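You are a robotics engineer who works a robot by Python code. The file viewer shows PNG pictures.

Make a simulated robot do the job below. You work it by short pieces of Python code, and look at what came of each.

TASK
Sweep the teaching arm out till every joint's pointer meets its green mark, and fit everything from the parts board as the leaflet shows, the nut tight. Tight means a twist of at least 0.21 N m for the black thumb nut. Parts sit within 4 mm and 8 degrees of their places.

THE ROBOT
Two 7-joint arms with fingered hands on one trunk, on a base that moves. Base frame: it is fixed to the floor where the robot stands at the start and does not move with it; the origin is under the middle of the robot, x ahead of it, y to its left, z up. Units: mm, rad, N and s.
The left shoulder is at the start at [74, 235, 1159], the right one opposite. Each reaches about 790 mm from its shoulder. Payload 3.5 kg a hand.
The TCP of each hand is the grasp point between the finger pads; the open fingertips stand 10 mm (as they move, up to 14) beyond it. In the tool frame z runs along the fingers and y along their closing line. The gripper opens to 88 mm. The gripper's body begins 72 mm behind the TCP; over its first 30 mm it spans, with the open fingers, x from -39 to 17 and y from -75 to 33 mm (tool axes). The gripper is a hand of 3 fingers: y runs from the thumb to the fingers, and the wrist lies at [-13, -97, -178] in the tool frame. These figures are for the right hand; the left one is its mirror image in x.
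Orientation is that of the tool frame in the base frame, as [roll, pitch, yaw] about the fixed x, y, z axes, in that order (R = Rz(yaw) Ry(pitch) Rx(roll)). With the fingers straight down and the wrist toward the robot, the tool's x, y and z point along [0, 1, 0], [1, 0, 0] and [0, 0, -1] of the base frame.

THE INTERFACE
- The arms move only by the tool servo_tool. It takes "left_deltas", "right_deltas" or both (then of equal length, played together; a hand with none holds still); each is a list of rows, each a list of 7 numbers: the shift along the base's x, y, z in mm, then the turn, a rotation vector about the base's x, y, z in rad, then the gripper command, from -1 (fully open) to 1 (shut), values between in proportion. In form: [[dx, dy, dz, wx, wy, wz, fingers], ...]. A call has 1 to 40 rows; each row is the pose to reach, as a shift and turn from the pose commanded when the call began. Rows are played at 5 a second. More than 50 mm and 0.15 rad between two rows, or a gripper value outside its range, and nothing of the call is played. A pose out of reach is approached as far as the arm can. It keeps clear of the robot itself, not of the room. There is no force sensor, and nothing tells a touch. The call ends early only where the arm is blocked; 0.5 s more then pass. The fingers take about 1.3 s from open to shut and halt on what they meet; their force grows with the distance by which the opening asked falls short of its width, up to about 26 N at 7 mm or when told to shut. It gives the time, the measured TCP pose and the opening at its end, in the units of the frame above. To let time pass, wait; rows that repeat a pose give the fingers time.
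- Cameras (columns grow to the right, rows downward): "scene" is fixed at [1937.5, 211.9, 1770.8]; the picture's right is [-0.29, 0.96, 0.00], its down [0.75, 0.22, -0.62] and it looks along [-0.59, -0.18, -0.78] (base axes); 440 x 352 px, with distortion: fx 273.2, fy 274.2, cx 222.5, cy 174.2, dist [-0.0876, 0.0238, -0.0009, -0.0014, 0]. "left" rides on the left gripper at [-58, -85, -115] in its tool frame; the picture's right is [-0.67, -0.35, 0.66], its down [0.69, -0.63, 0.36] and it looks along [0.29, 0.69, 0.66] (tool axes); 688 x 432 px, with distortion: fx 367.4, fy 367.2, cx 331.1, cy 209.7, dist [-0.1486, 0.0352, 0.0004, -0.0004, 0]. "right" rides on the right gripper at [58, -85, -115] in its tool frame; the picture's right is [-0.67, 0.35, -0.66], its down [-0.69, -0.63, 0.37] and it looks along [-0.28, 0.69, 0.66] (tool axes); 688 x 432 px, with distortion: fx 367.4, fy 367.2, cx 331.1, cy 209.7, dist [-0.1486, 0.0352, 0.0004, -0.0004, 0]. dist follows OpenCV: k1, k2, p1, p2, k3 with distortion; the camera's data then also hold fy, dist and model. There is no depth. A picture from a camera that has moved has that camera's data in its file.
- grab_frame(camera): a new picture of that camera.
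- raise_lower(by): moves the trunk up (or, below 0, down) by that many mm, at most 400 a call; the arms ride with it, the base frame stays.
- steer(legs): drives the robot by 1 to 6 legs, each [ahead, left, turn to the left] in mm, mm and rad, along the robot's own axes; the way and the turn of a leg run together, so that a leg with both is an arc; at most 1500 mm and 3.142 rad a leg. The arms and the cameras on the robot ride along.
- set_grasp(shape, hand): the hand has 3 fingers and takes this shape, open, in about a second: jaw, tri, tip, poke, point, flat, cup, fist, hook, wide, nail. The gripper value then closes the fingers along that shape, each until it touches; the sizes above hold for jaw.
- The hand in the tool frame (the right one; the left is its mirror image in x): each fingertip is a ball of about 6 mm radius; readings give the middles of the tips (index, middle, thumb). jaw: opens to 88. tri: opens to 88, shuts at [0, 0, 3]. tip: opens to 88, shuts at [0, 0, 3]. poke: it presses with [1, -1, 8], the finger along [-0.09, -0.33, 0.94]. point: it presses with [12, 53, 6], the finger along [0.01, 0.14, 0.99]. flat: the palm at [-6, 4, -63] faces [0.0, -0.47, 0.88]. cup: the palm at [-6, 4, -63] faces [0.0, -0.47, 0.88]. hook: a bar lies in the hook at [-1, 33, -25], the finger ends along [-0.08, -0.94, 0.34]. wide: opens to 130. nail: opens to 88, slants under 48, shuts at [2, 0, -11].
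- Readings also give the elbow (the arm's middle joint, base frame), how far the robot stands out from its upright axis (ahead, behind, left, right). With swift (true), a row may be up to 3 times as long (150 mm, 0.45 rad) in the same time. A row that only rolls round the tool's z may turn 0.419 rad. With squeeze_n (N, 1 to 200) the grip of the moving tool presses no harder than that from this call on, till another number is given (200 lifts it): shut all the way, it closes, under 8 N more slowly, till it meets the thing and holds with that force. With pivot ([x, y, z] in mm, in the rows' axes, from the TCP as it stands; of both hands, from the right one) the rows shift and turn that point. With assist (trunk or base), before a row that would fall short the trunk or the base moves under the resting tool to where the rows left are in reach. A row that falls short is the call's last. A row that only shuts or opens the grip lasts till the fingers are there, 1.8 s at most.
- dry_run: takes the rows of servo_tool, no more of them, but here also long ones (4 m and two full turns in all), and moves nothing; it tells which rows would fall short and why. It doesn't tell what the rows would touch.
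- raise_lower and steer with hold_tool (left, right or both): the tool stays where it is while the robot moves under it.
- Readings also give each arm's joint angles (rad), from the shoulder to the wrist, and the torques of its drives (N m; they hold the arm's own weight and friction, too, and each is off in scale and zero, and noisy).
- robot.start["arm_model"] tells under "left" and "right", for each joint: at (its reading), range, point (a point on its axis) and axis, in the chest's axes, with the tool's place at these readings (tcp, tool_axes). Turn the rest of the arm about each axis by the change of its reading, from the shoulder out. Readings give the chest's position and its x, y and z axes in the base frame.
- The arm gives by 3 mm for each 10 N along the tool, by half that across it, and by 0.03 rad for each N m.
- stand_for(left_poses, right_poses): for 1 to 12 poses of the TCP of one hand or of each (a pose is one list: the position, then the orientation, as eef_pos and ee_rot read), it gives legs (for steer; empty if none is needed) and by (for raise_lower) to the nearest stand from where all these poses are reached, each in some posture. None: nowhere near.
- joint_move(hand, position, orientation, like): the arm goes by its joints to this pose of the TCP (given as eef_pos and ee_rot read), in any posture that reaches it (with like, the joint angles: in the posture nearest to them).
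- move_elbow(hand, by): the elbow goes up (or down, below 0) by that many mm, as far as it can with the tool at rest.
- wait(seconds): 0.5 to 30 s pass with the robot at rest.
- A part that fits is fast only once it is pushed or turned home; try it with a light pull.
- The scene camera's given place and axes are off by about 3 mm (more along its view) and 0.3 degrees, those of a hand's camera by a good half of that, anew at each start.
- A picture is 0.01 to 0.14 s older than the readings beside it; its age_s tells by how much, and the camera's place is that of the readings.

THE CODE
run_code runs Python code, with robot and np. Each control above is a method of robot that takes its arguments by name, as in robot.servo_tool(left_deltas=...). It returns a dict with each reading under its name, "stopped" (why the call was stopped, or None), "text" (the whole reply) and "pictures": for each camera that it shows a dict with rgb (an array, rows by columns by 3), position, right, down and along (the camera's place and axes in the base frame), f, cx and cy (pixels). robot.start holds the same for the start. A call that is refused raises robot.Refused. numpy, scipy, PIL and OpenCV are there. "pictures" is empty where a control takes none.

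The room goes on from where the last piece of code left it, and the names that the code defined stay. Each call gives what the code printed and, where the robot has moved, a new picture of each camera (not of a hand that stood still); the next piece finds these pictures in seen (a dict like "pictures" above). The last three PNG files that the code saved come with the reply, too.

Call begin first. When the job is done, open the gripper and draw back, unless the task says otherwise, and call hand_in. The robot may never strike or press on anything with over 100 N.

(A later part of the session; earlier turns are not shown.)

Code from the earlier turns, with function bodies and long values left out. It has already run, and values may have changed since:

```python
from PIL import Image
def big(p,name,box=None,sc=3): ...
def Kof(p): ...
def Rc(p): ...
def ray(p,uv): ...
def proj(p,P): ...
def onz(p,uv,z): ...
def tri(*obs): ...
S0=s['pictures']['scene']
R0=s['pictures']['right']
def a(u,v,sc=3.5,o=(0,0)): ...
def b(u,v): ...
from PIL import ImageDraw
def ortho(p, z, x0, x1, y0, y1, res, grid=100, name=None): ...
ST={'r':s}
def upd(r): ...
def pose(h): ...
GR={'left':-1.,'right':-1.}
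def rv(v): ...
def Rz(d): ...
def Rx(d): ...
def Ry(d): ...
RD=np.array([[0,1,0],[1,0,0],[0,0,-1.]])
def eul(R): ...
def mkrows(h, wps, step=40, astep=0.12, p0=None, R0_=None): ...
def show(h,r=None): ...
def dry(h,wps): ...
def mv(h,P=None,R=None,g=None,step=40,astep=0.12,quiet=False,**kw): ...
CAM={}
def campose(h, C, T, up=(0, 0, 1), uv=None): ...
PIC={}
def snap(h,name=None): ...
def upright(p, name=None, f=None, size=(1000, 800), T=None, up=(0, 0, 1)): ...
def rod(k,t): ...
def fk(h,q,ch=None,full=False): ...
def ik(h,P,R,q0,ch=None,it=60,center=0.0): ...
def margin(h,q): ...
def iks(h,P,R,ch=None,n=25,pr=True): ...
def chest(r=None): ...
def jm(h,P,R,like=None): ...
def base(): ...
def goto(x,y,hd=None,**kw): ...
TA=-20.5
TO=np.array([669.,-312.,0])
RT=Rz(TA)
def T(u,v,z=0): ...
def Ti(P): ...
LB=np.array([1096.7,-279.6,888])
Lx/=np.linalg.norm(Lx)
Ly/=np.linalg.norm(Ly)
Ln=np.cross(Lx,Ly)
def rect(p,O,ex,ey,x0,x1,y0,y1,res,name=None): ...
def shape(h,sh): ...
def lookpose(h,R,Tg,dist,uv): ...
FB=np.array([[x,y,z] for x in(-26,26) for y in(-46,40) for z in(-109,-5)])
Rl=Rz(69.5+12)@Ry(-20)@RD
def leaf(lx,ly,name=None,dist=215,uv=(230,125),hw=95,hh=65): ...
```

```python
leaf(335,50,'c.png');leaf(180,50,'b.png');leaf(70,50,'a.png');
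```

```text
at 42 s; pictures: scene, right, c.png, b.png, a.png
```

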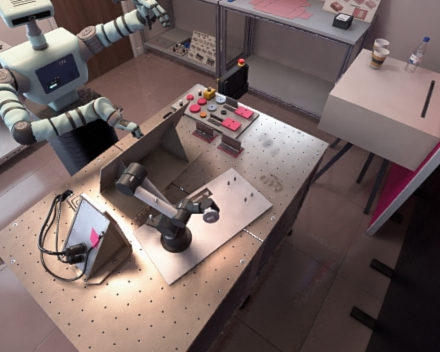

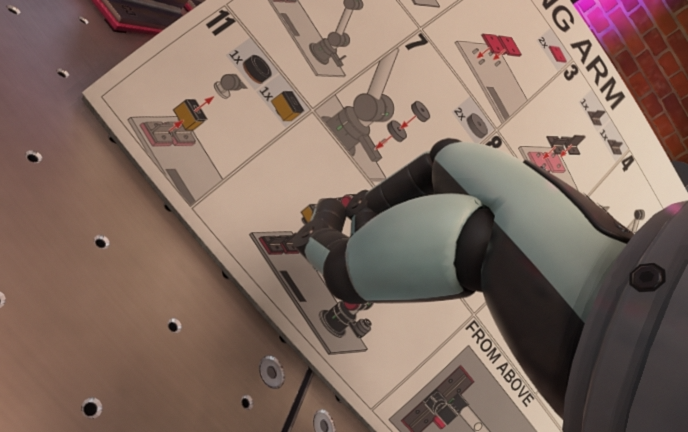

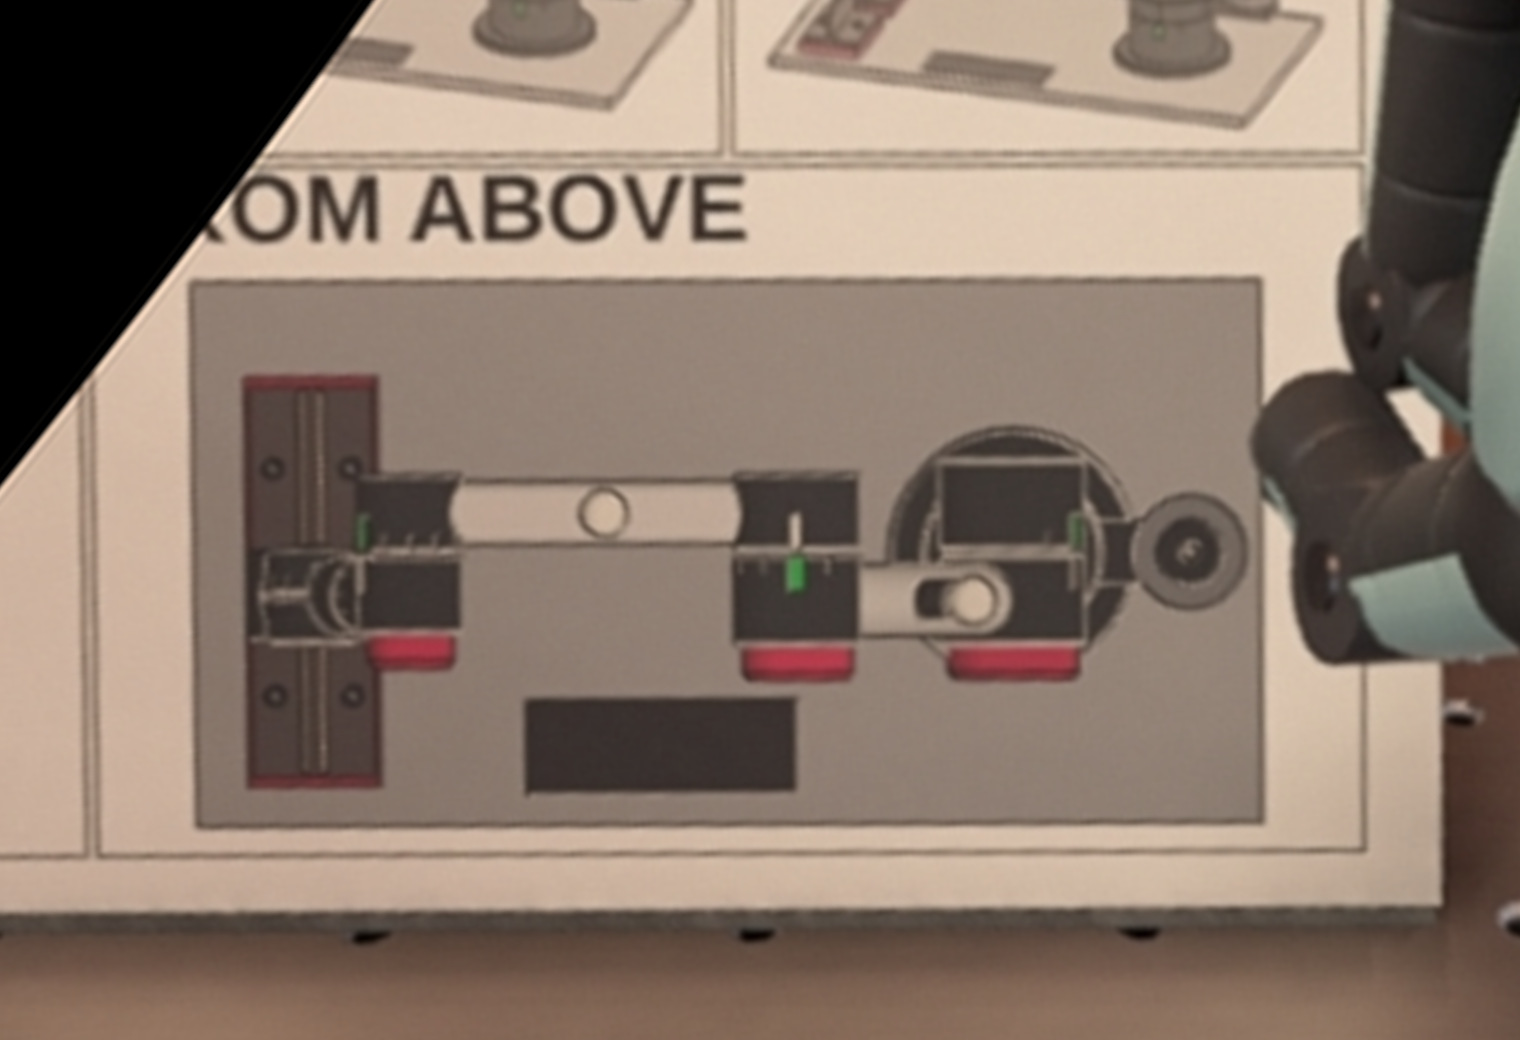

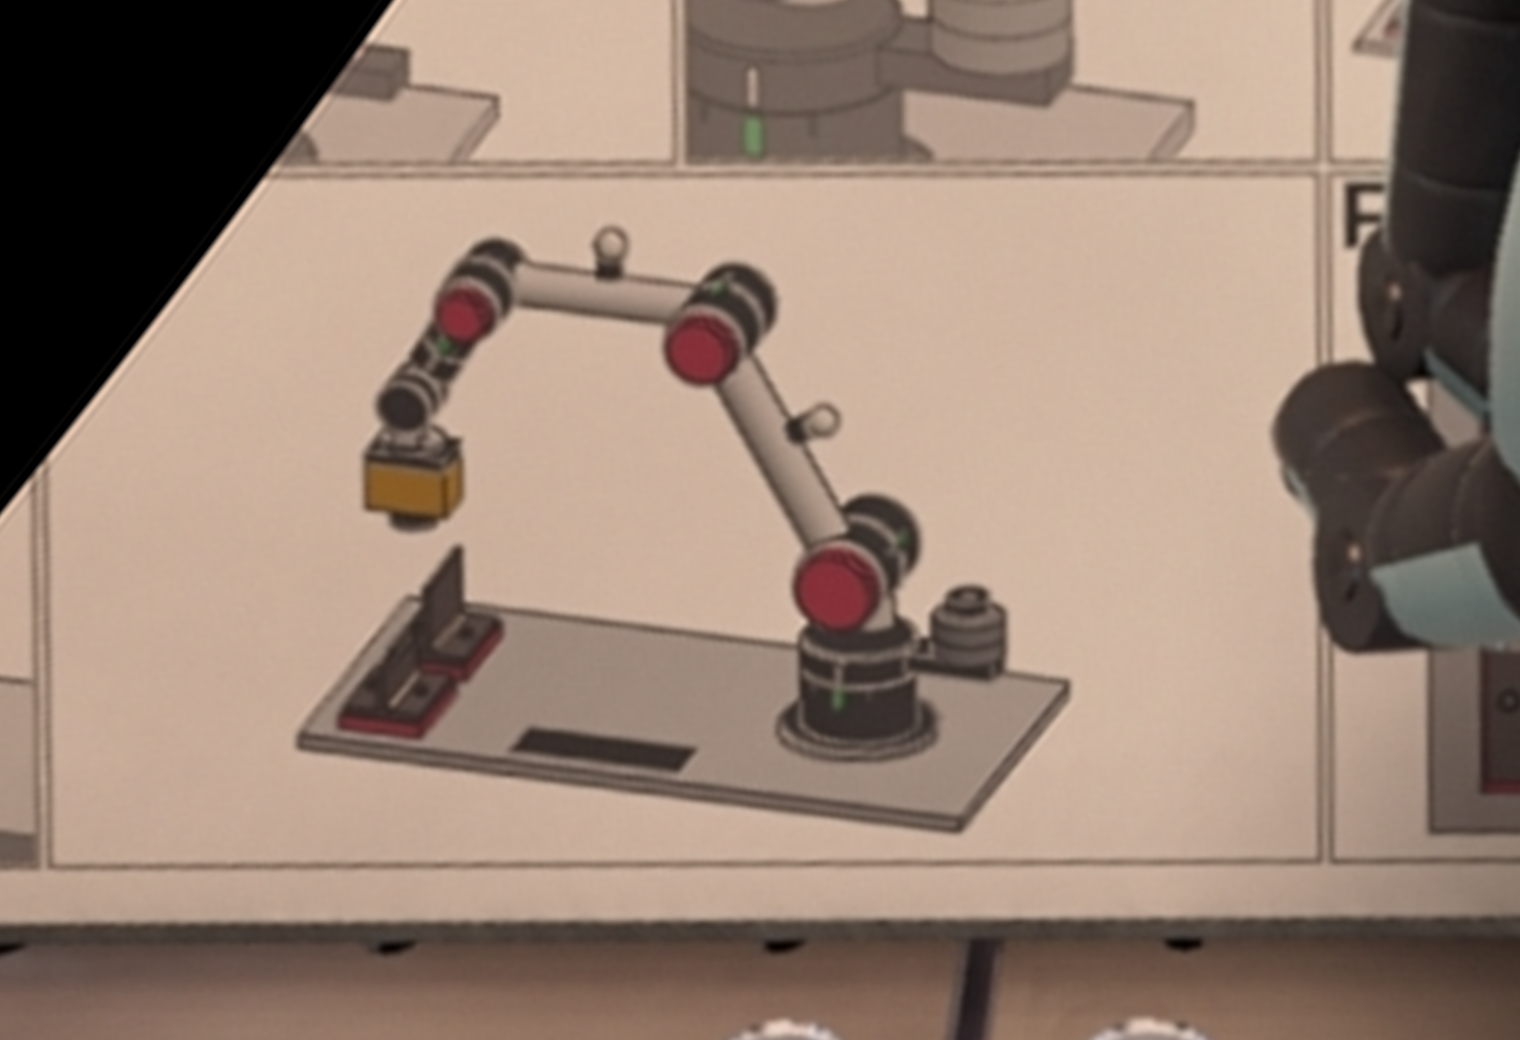

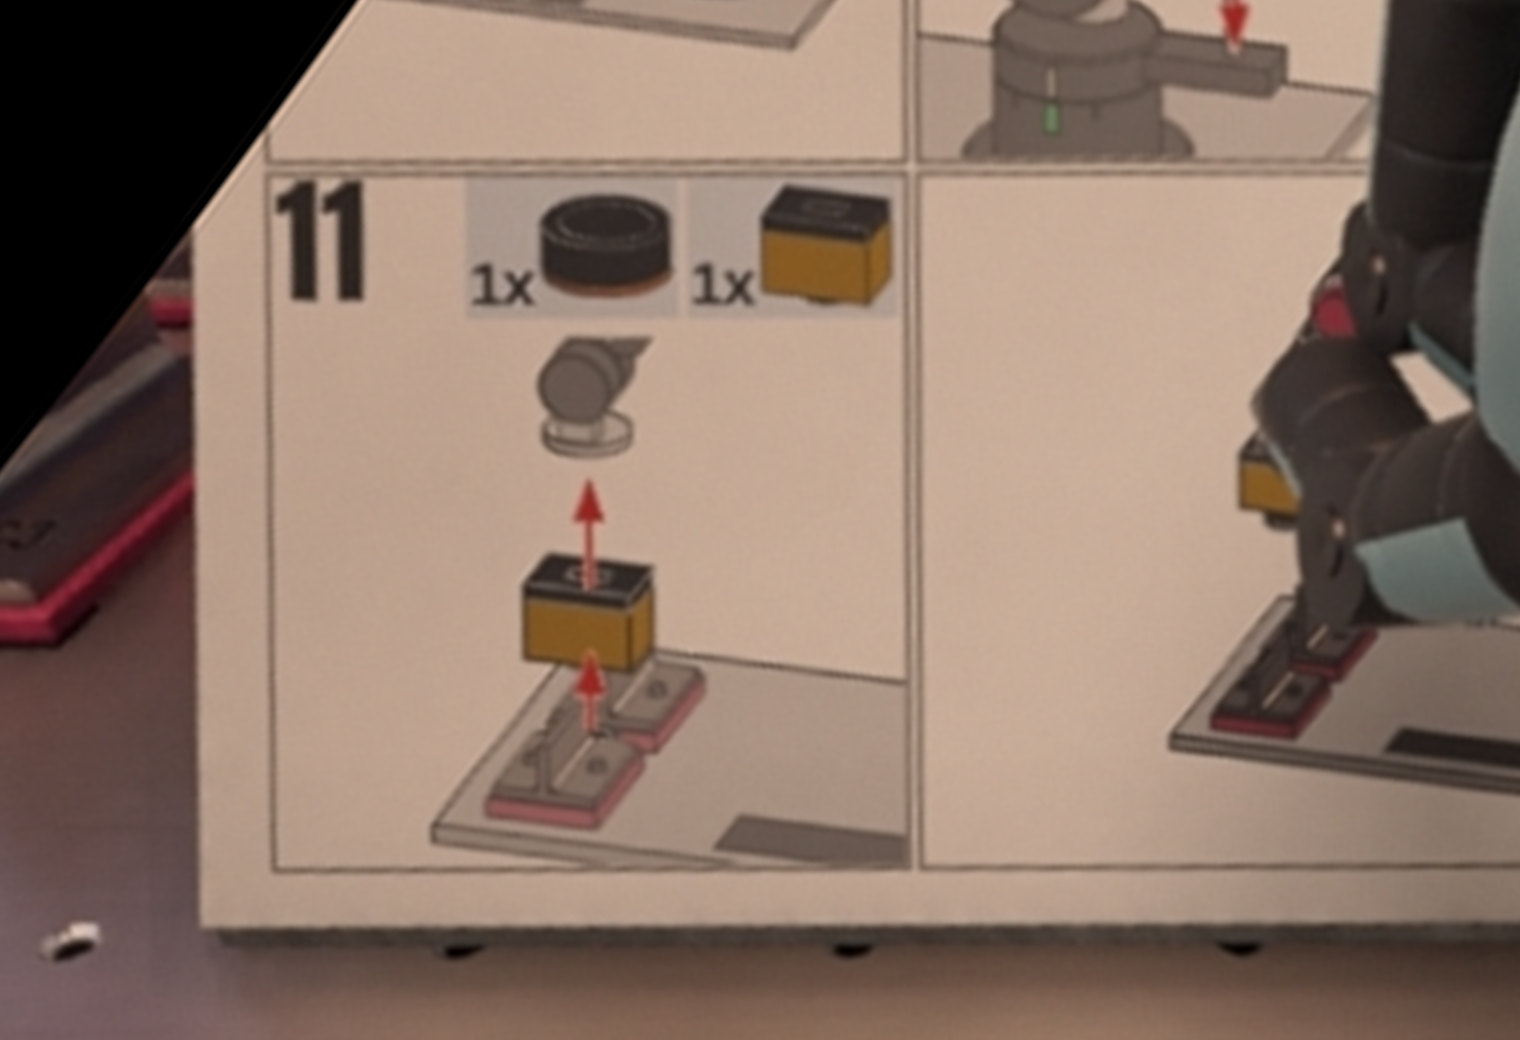

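```python
mv('right',T(560,60,1050),Rl); mv('right',T(760,100,1300),Rl)
def rl(by,**kw):
    r=upd(robot.raise_lower(by=float(by),**kw)); print('chest',Ti(r['chest position']),np.degrees(np.arcsin(-r['chest axes'][0][2])).round(1),r['trunk travel left (down, up)'],r['stands out'],r['stopped'],Ti(r['left_eef_pos']),Ti(r['right_eef_pos'])); return r
print(Ti(ST['r']['chest position']),ST['r']['trunk travel left (down, up)'])
rl(100);rl(125)
p=snap('right','r5'); upright(p,'a.png',f=900,T=T(750,520,1100),size=(1200,1000))
```

```text
right t 43.3 pos [1211.1, -451.1, 1049.2] rot [2.787, 0.002, 2.993] w 0.0 q [1.562, 0.735, -1.136, 2.091, 1.203, -1.854, 2.019] elb [1467.6, -706.4, 1155.9]  
right t 45.7 pos [1420.6, -483.9, 1299.6] rot [2.792, 0.0, 2.995] w 0.0 q [1.787, 1.255, -0.752, 1.716, 1.854, -1.719, 1.208] elb [1540.4, -830.5, 1261.2]  
[ 556.79 -434.1  1146.2 ] [-225.0, 230.0]
chest [ 556.99 -462.64 1245.7 ] 3.0 [-325.0, 130.0] [616.0, 262.0, 499.0, 503.0] None [ 301.91  108.82 1429.3 ] [ 764.97  101.   1399.1 ]
chest [ 557.63 -476.06 1374.5 ] 0.2 [-450.0, 5.0] [615.0, 262.0, 493.0, 497.0] None [ 302.58  107.9  1556.2 ] [ 764.42  100.47 1525.  ]
at 50 s; pictures: scene, right, left, a.png
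```

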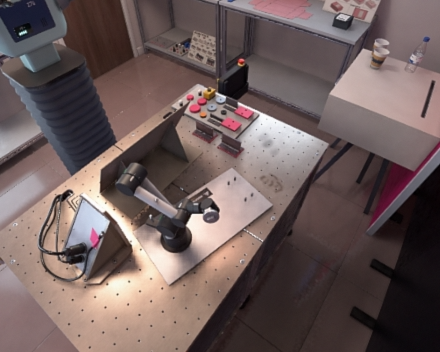

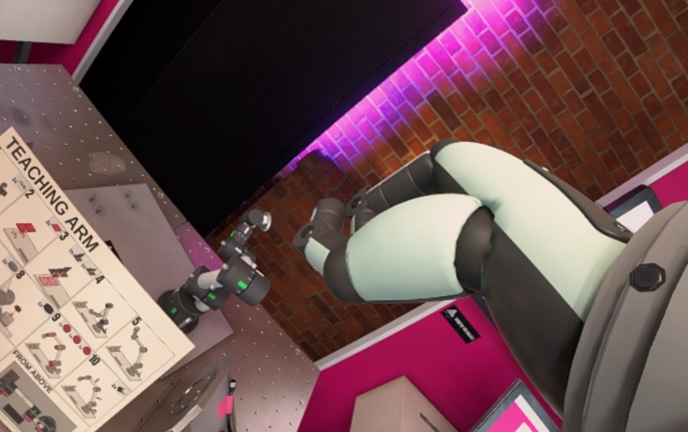

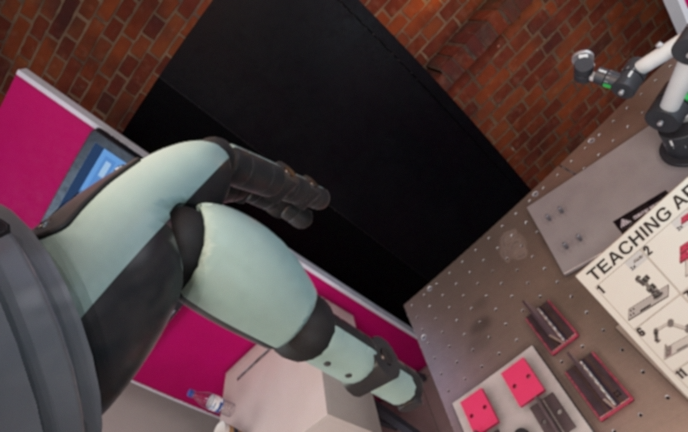

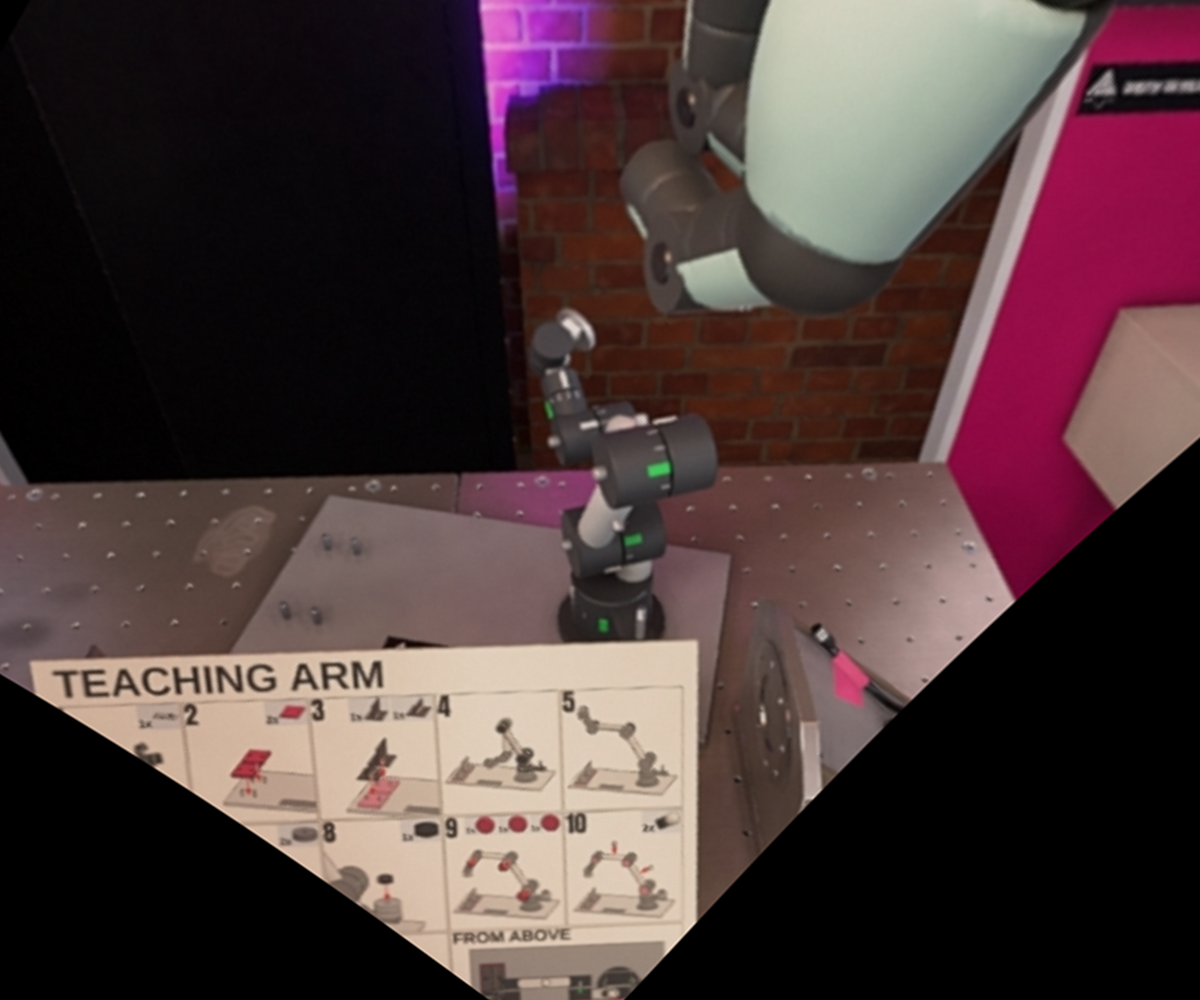

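```python
PIC['l5']=seen['left']
def orthoT(p,z,u0,u1,v0,v1,res,grid=100,name=None,O=None,Rm=None):
    O=TO if O is None else O; Rm=RT if Rm is None else Rm
    im=Image.fromarray(rect(p,O+[0,0,z],Rm[:,0],Rm[:,1],u0,u1,v0,v1,res))
    if grid:
        d=ImageDraw.Draw(im);G=(0,255,0)
        for u in np.arange(np.ceil(u0/grid)*grid,u1,grid):
            c=(u-u0)/res; d.text((c-8,2),'%g'%u,fill=G)
            for v in np.arange(np.ceil(v0/grid)*grid,v1,grid):
                r=(v1-v)/res; d.line([(c-3,r),(c+3,r)],fill=G); d.line([(c,r-3),(c,r+3)],fill=G)
        for v in np.arange(np.ceil(v0/grid)*grid,v1,grid): d.text((2,(v1-v)/res-5),'%g'%v,fill=G)
    if name: im.save(name)
    return im
Rr=Rz(69.5-25)@Ry(10)@RD
print(dry('right',[(T(1000,80,1525),Rr,None)]))
mv('right',T(1000,80,1525),Rr); p=snap('right','r6'); upright(p,'a.png')
orthoT(p,0,500,3000,-1000,1800,2.5,grid=250,name='b.png')
```

```text
every row is in reach
right fingertips at the last pose, as now bent (base frame): [[1631.0, -582.0, 1574.0], [1640.0, -592.0, 1574.0], [1634.0, -564.0, 1539.0]]
right t 51.5 pos [1634.5, -589.1, 1526.2] rot [-2.96, 0.0, 2.345] w 0.0 q [1.93, 1.098, -1.091, 0.639, 2.093, -2.267, 1.147] elb [1485.3, -843.4, 1549.2]
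at 51 s; pictures: scene, right, a.png, b.png
```

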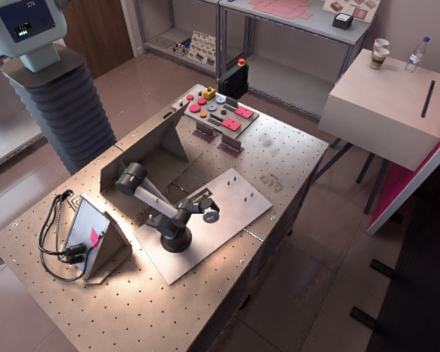

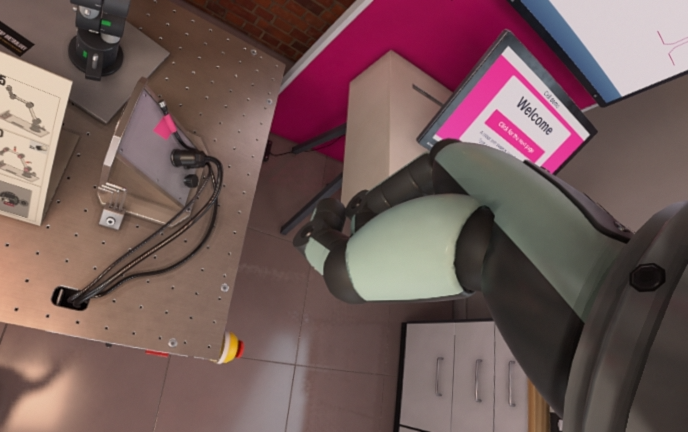

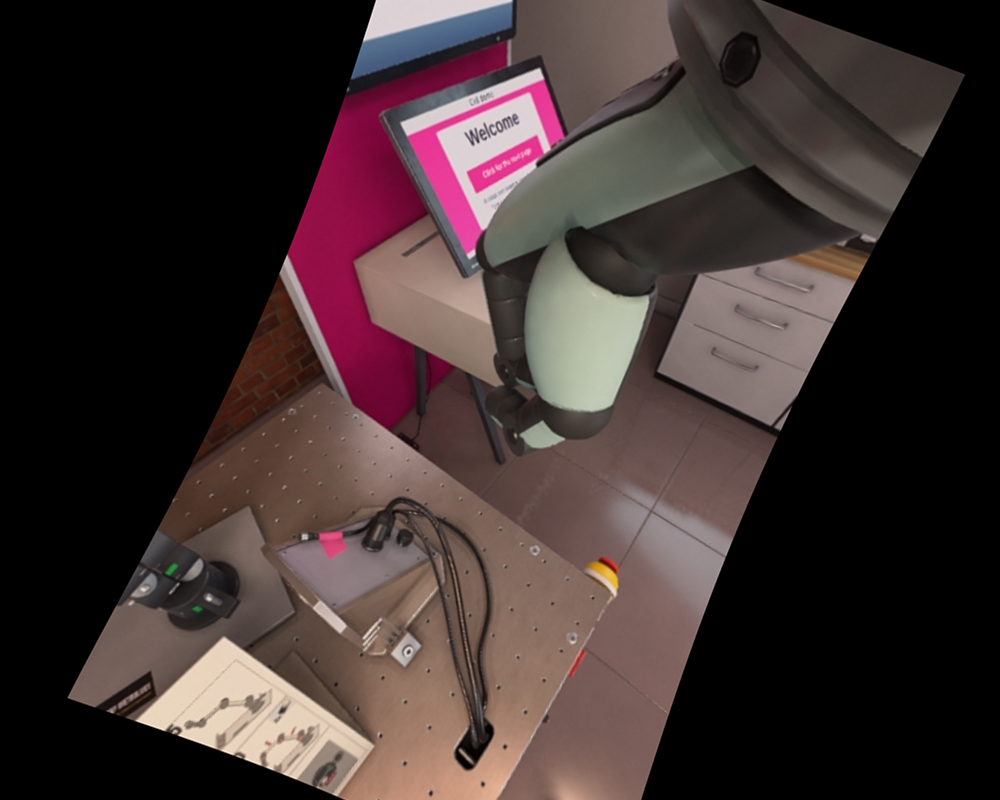

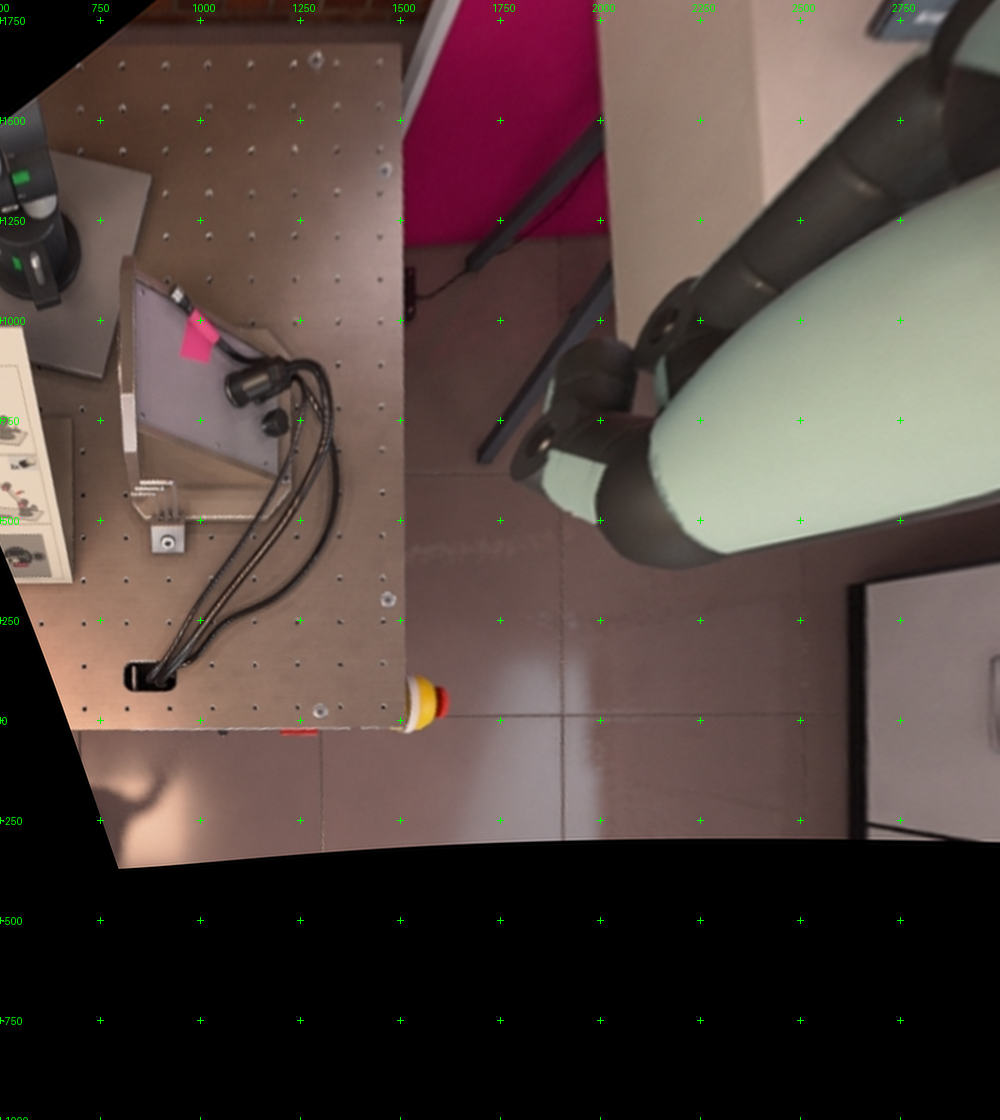

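```python
def Bf(x,y,z): 
    b_=base(); return np.array([b_[0],b_[1],0])+rv([0,0,b_[2]])@np.array([x,y,z],float)
def BR(): return rv([0,0,base()[2]])
mv('right',Bf(520,-300,1480),BR()@RD)
for yaw,tilt in [(90,20),(100,30),(120,20),(90,35)]:
    R=BR()@Rz(yaw)@Ry(tilt)@RD
    print(yaw,tilt,dry('right',[(Bf(430,-330,1380),R,None)]))
```

```text
right t 52.9 pos [1502.2, -543.8, 1479.6] rot [3.135, -0.002, 2.774] w 0.0 q [1.689, 1.25, -0.946, 1.431, 2.082, -1.934, 1.196] elb [1526.7, -879.1, 1505.0]  
90 20 every row is in reach
right fingertips at the last pose, as now bent (base frame): [[1479.0, -642.0, 1427.0], [1484.0, -631.0, 1427.0], [1468.0, -650.0, 1390.0]]
100 30 every row is in reach
right fingertips at the last pose, as now bent (base frame): [[1471.0, -643.0, 1424.0], [1475.0, -631.0, 1424.0], [1468.0, -654.0, 1386.0]]
120 20 right hand would fall short: row 15, 16, 17, 18 (row 15: joint 5 at its end (1 is at the shoulder); short by 3.0 mm and 0.07 rad; another posture of the arm reaches the last pose; with assist the robot looks for a place from which the rows are in reach)
right fingertips at the last pose, as now bent (base frame): [[1481.0, -649.0, 1427.0], [1480.0, -636.0, 1427.0], [1475.0, -661.0, 1390.0]]
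90 35 every row is in reach
right fingertips at the last pose, as now bent (base frame): [[1468.0, -638.0, 1422.0], [1473.0, -626.0, 1423.0], [1466.0, -649.0, 1384.0]]
at 53 s; pictures: scene, right
```

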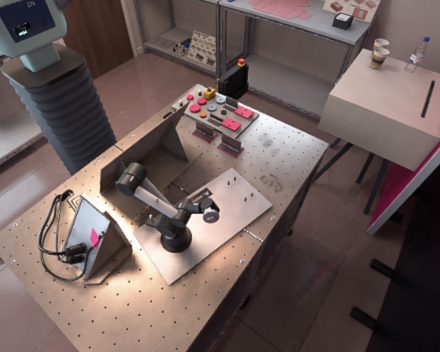

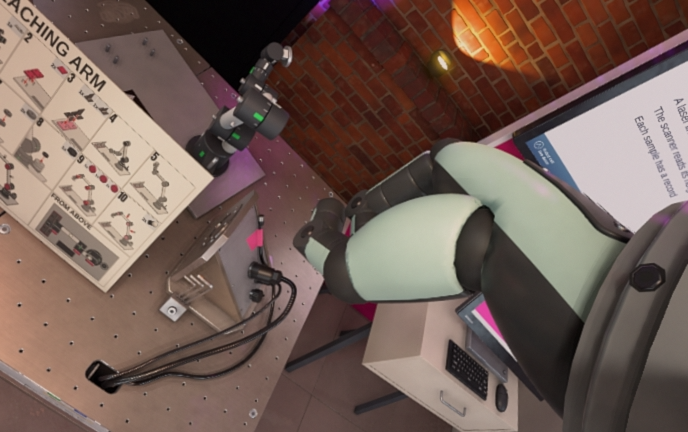

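```python
PIC['r7']=seen['right']
R=BR()@Rz(100)@Ry(30)@RD
mv('right',Bf(380,-400,1380),R); p=snap('right','r8')
orthoT(p,100,-600,600,-600,600,1.5,name='a.png',O=Bf(0,0,0),Rm=BR())
print(ST['r']['stands out'])
```

```text
right t 57.1 pos [1538.9, -715.8, 1380.8] rot [-2.619, 0.004, -1.755] w 0.0 q [1.646, 1.6, -1.229, 1.691, 2.859, -2.258, -0.4] elb [1550.1, -977.6, 1498.1]  
[614.0, 262.0, 493.0, 569.0]
at 57 s; pictures: scene, right, a.png
```

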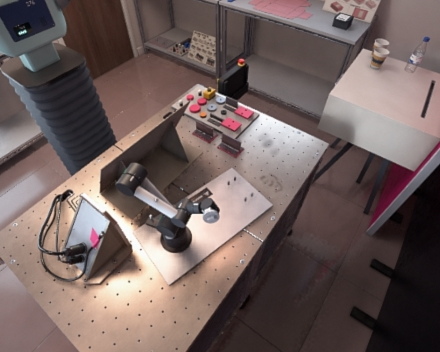

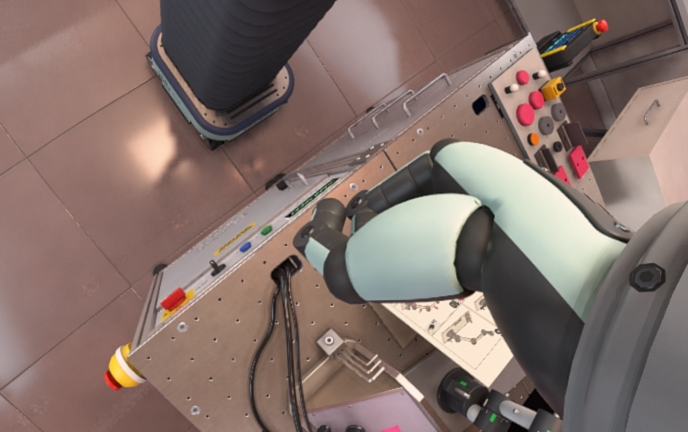

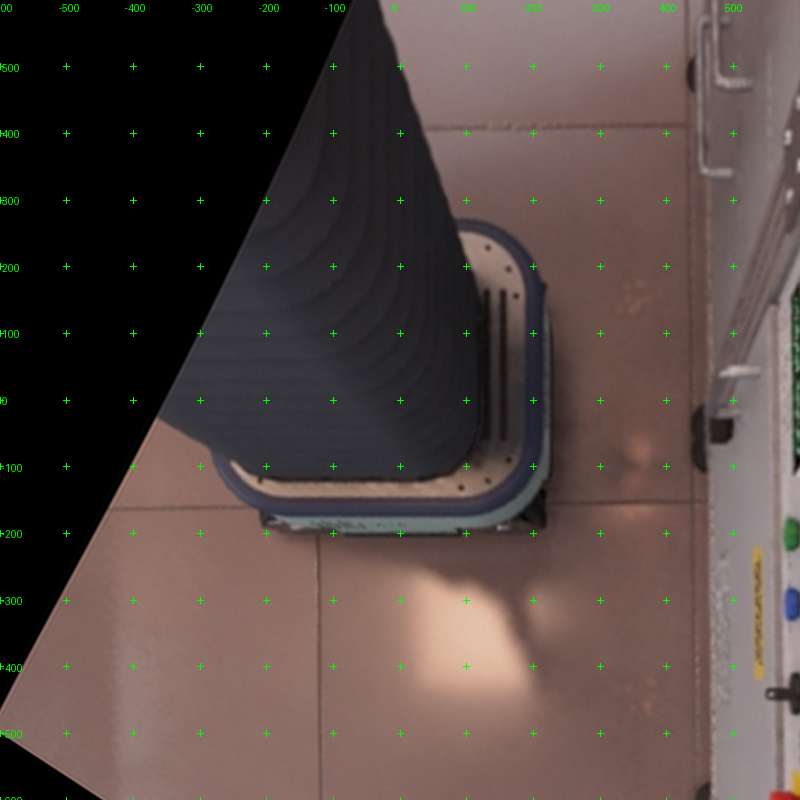

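```python
mv('right',Bf(470,-240,1450),BR()@RD)
mv('left',Bf(470,240,1450),BR()@RD)
P=T(250,-850);goto(P[0],P[1])
CH=[]
def chrec():
    r=ST['r'];c=BR().T@(np.array(r['chest position'])-Bf(0,0,0));CH.append((c[2],c[0],np.arcsin(-r['chest axes'][0][2])));print('  ',c,np.degrees(CH[-1][2]),r['stands out'])
chrec()
for d in (-75,-75,-75,-50,-50,-50,-50):
    rl(d);chrec()
```

```text
right t 60.8 pos [1425.1, -568.0, 1449.9] rot [3.14, -0.001, 2.775] w 0.0 q [1.976, 1.361, -1.388, 1.778, 2.121, -1.672, 1.384] elb [1516.5, -916.4, 1544.5]  
left t 62.1 pos [973.7, -402.6, 1449.9] rot [-3.139, 0.0, 2.781] w 87.6 q [1.676, 1.299, -0.96, 1.784, 2.128, -1.948, 1.506] elb [682.5, -573.3, 1502.2]  
base [621.9, -1186.5, 1.219] None t 65.5
   [ -30.33    4.85 1375.1 ] 0.040107048934567076 [533.0, 263.0, 522.0, 519.0]
chest [ 258.6  -856.69 1300.4 ] 1.2 [-374.0, 80.0] [535.0, 262.0, 521.0, 521.0] None [  15.96 -365.35 1375.3 ] [ 494.17 -359.72 1376.6 ]
   [ -21.05    3.67 1300.4 ] 1.1975689876343567 [535.0, 262.0, 521.0, 521.0]
chest [ 257.01 -842.44 1222.9 ] 3.9 [-299.0, 155.0] [535.0, 262.0, 526.0, 525.0] None [  15.26 -366.04 1301.8 ] [ 495.48 -359.23 1300.1 ]
   [  -6.93    5.23 1222.9 ] 3.9278367222796597 [535.0, 262.0, 526.0, 525.0]
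chest [ 258.07 -819.31 1145.9 ] 8.3 [-224.0, 230.0] [534.0, 262.0, 533.0, 531.0] None [  15.69 -365.77 1226.1 ] [ 494.29 -359.46 1227.7 ]
   [  16.2     4.03 1145.9 ] 8.302536069218117 [534.0, 262.0, 533.0, 531.0]
chest [ 258.5  -800.46 1094.8 ] 11.9 [-174.0, 280.0] [533.0, 262.0, 537.0, 536.0] None [  15.97 -368.23 1175.8 ] [ 495.77 -360.29 1177.5 ]
   [  35.04    3.49 1094.8 ] 11.934889669130534 [533.0, 262.0, 537.0, 536.0]
chest [ 257.85 -777.32 1038.8 ] 16.5 [-124.0, 330.0] [533.0, 262.0, 540.0, 540.0] None [  16.62 -366.27 1127.7 ] [ 495.93 -360.13 1127.  ]
   [  58.19    4.   1038.8 ] 16.511034682123643 [533.0, 262.0, 540.0, 540.0]
chest [ 257.87 -749.67  976.6 ] 21.9 [-74.0, 380.0] [533.0, 262.0, 545.0, 543.0] None [  16.41 -366.57 1076.9 ] [ 496.29 -361.38 1077.6 ]
   [ 85.97   3.75 976.6 ] 21.863707846252456 [533.0, 262.0, 545.0, 543.0]
chest [ 257.76 -722.81  916.3 ] 27.6 [-24.0, 430.0] [533.0, 262.0, 547.0, 546.0] None [  16.79 -367.28 1025.9 ] [ 495.39 -361.83 1028.  ]
   [112.83   3.71 916.3 ] 27.626120682155214 [533.0, 262.0, 547.0, 546.0]
at 75 s; pictures: scene, right, left
```

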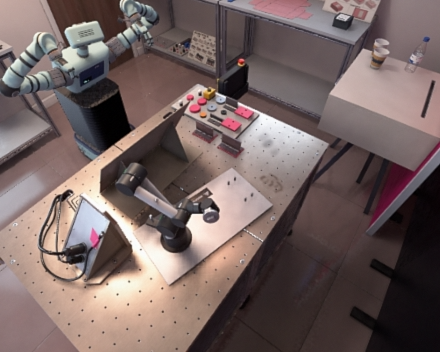

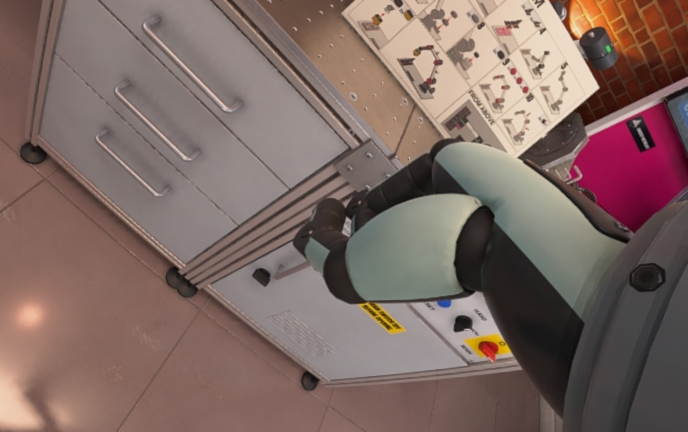

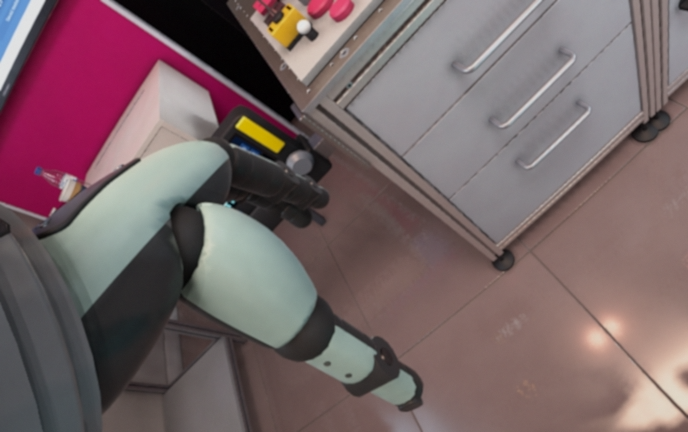

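```python
rl(300)
def gT(u,v,hd=None,**kw):
    P=T(u,v); r=goto(P[0],P[1],None if hd is None else hd+TA,**kw); print('  T',Ti([*base()[:2],0])[:2],round(np.degrees(base()[2])-TA,1)); return r
gT(-650,-750,0); gT(-700,250,0)
PIC['l9']=snap('left');PIC['r9']=snap('right')
upright(PIC['l9'],'a.png')
```

```text
chest [ 258.87 -846.87 1246.3 ] 2.9 [-324.0, 130.0] [536.0, 262.0, 525.0, 523.0] None [  16.52 -365.14 1322.2 ] [ 494.89 -357.64 1325.  ]
base [-215.7, -790.3, -0.354] None t 87.7
  T [-661.17 -757.84] 0.2
base [103.4, 169.4, -0.361] None t 93.4
  T [-698.37  252.84] -0.2
at 93 s; pictures: scene, right, left, a.png
```

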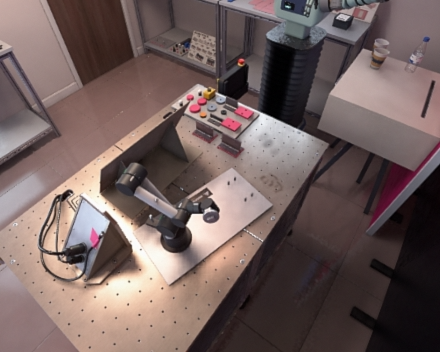

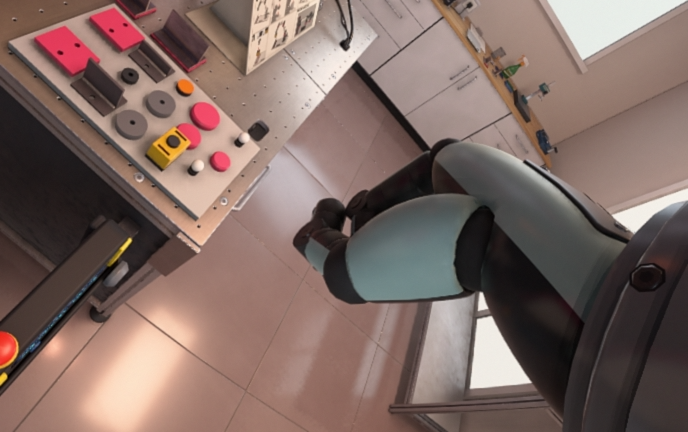

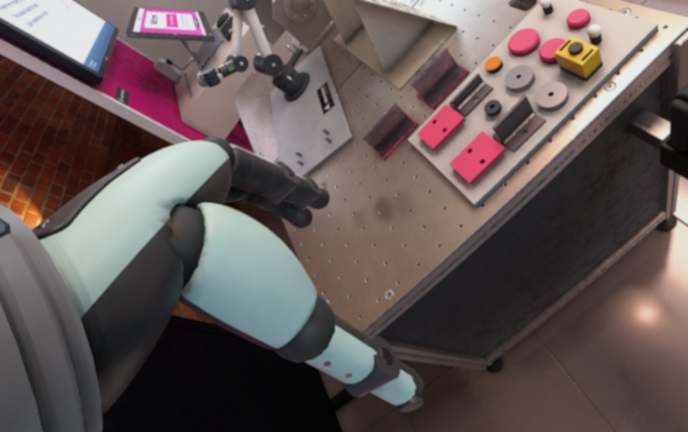

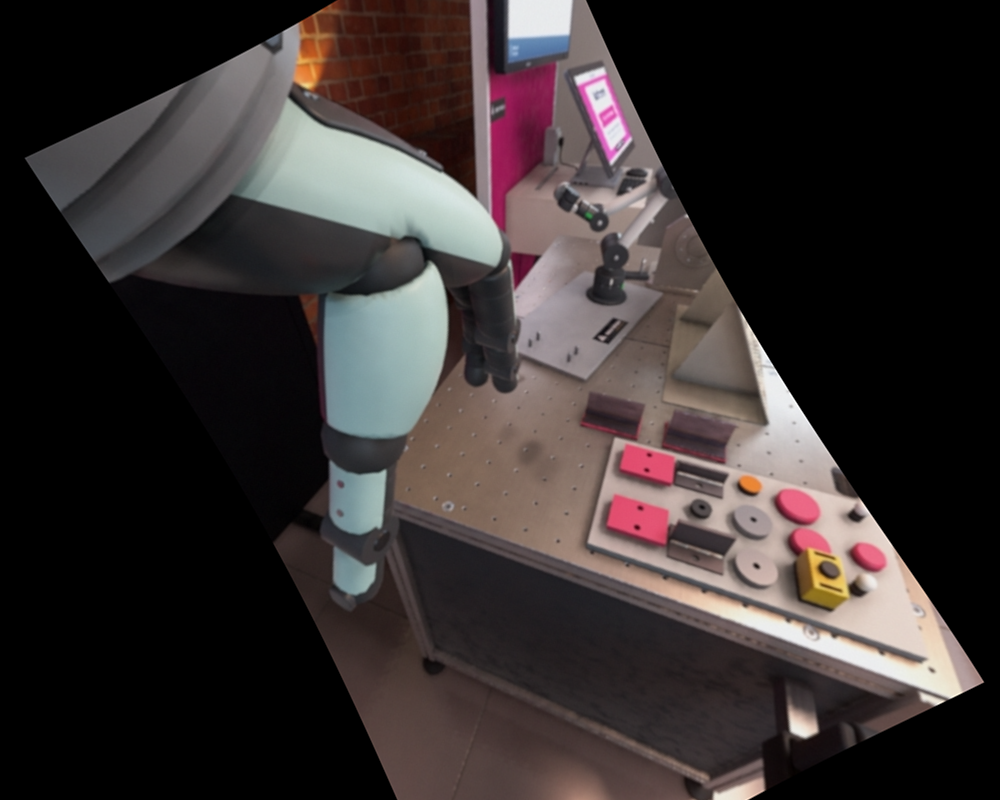

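```python
R=BR()@Rz(50)@Ry(-15)@RD
print(dry('left',[(Bf(400,240,1420),R,None)]))
mv('left',Bf(400,240,1420),R);PIC['l10']=snap('left');q=upright(PIC['l10'],'a.png');PIC['l10u']=q
print('estop',Ti(tri((S0,a(845,213)),(PIC['r9'],(2,348)),(PIC['r8'],(601,26)))[0]))
print('yellow',Ti(tri((S0,a(764,285)),(PIC['r9'],(122,249)),(R0,(185,222)))[0]))
```

```text
every row is in reach
left fingertips at the last pose, as now bent (base frame): [[607.0, 271.0, 1431.0], [601.0, 283.0, 1430.0], [521.0, 228.0, 1406.0]]
left t 96.1 pos [561.6, 249.1, 1419.9] rot [2.878, -0.004, 2.08] w 87.6 q [2.71, 1.171, -1.887, 1.847, 2.578, -2.431, 2.66] elb [372.7, 468.1, 1524.8]  
estop [-280.23  109.6   934.72]
yellow [-89.73  86.62 878.28]
at 96 s; pictures: scene, left, a.png
```

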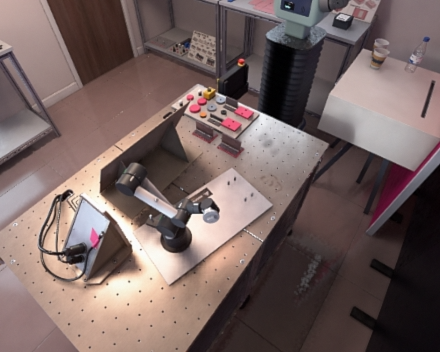

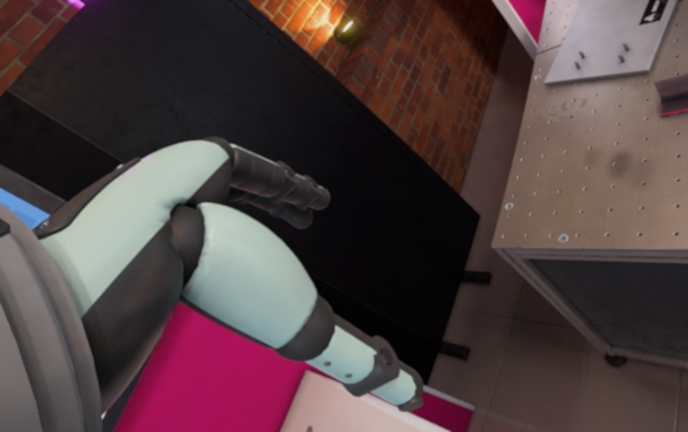

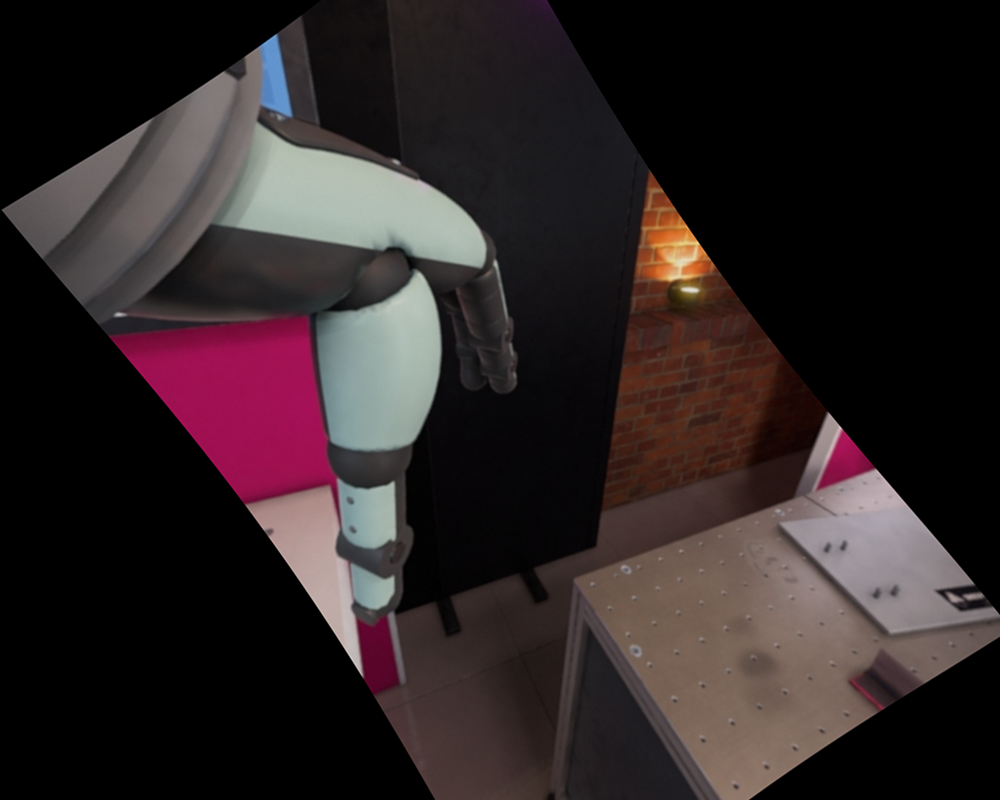

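```python
mv('left',Bf(470,240,1330),BR()@RD)
W=Image.new('RGB',(1500,800))
W.paste(Image.fromarray(PIC['r8']['rgb']).crop((500,0,688,240)).resize((188*3,720),Image.BICUBIC),(0,0))
W.paste(Image.fromarray(PIC['l4']['rgb']).crop((170,160,470,432)).resize((900,816),Image.BICUBIC),(600,0));W.save('a.png')
for z in (900,950,1000,1050): print(z,Ti(onz(S0,a(1153,330),z)),Ti(onz(S0,a(1272,172),z)),Ti(onz(PIC['l10'],(307,369),z)),Ti(onz(PIC['r8'],(590,160),z)))
```

```text
left t 98.7 pos [630.5, 230.3, 1330.1] rot [-3.141, 0.003, 1.21] w 87.6 q [2.011, 1.412, -1.318, 1.826, 2.169, -1.751, 1.426] elb [444.2, 530.1, 1411.5]  
900 [-336.23  646.68  900.  ] [-982.01  628.18  900.  ] [-404.81 1215.29  900.  ] [  1.19 421.92 900.  ]
950 [-259.23  663.23  950.  ] [-867.94  645.79  950.  ] [-398.37 1145.54  950.  ] [ 79.83 377.86 950.  ]
1000 [-182.24  679.78 1000.  ] [-753.87  663.41 1000.  ] [-391.92 1075.79 1000.  ] [ 158.46  333.8  1000.  ]
1050 [-105.25  696.33 1050.  ] [-639.79  681.02 1050.  ] [-385.47 1006.04 1050.  ] [ 237.09  289.75 1050.  ]
at 99 s; pictures: scene, left, a.png
```

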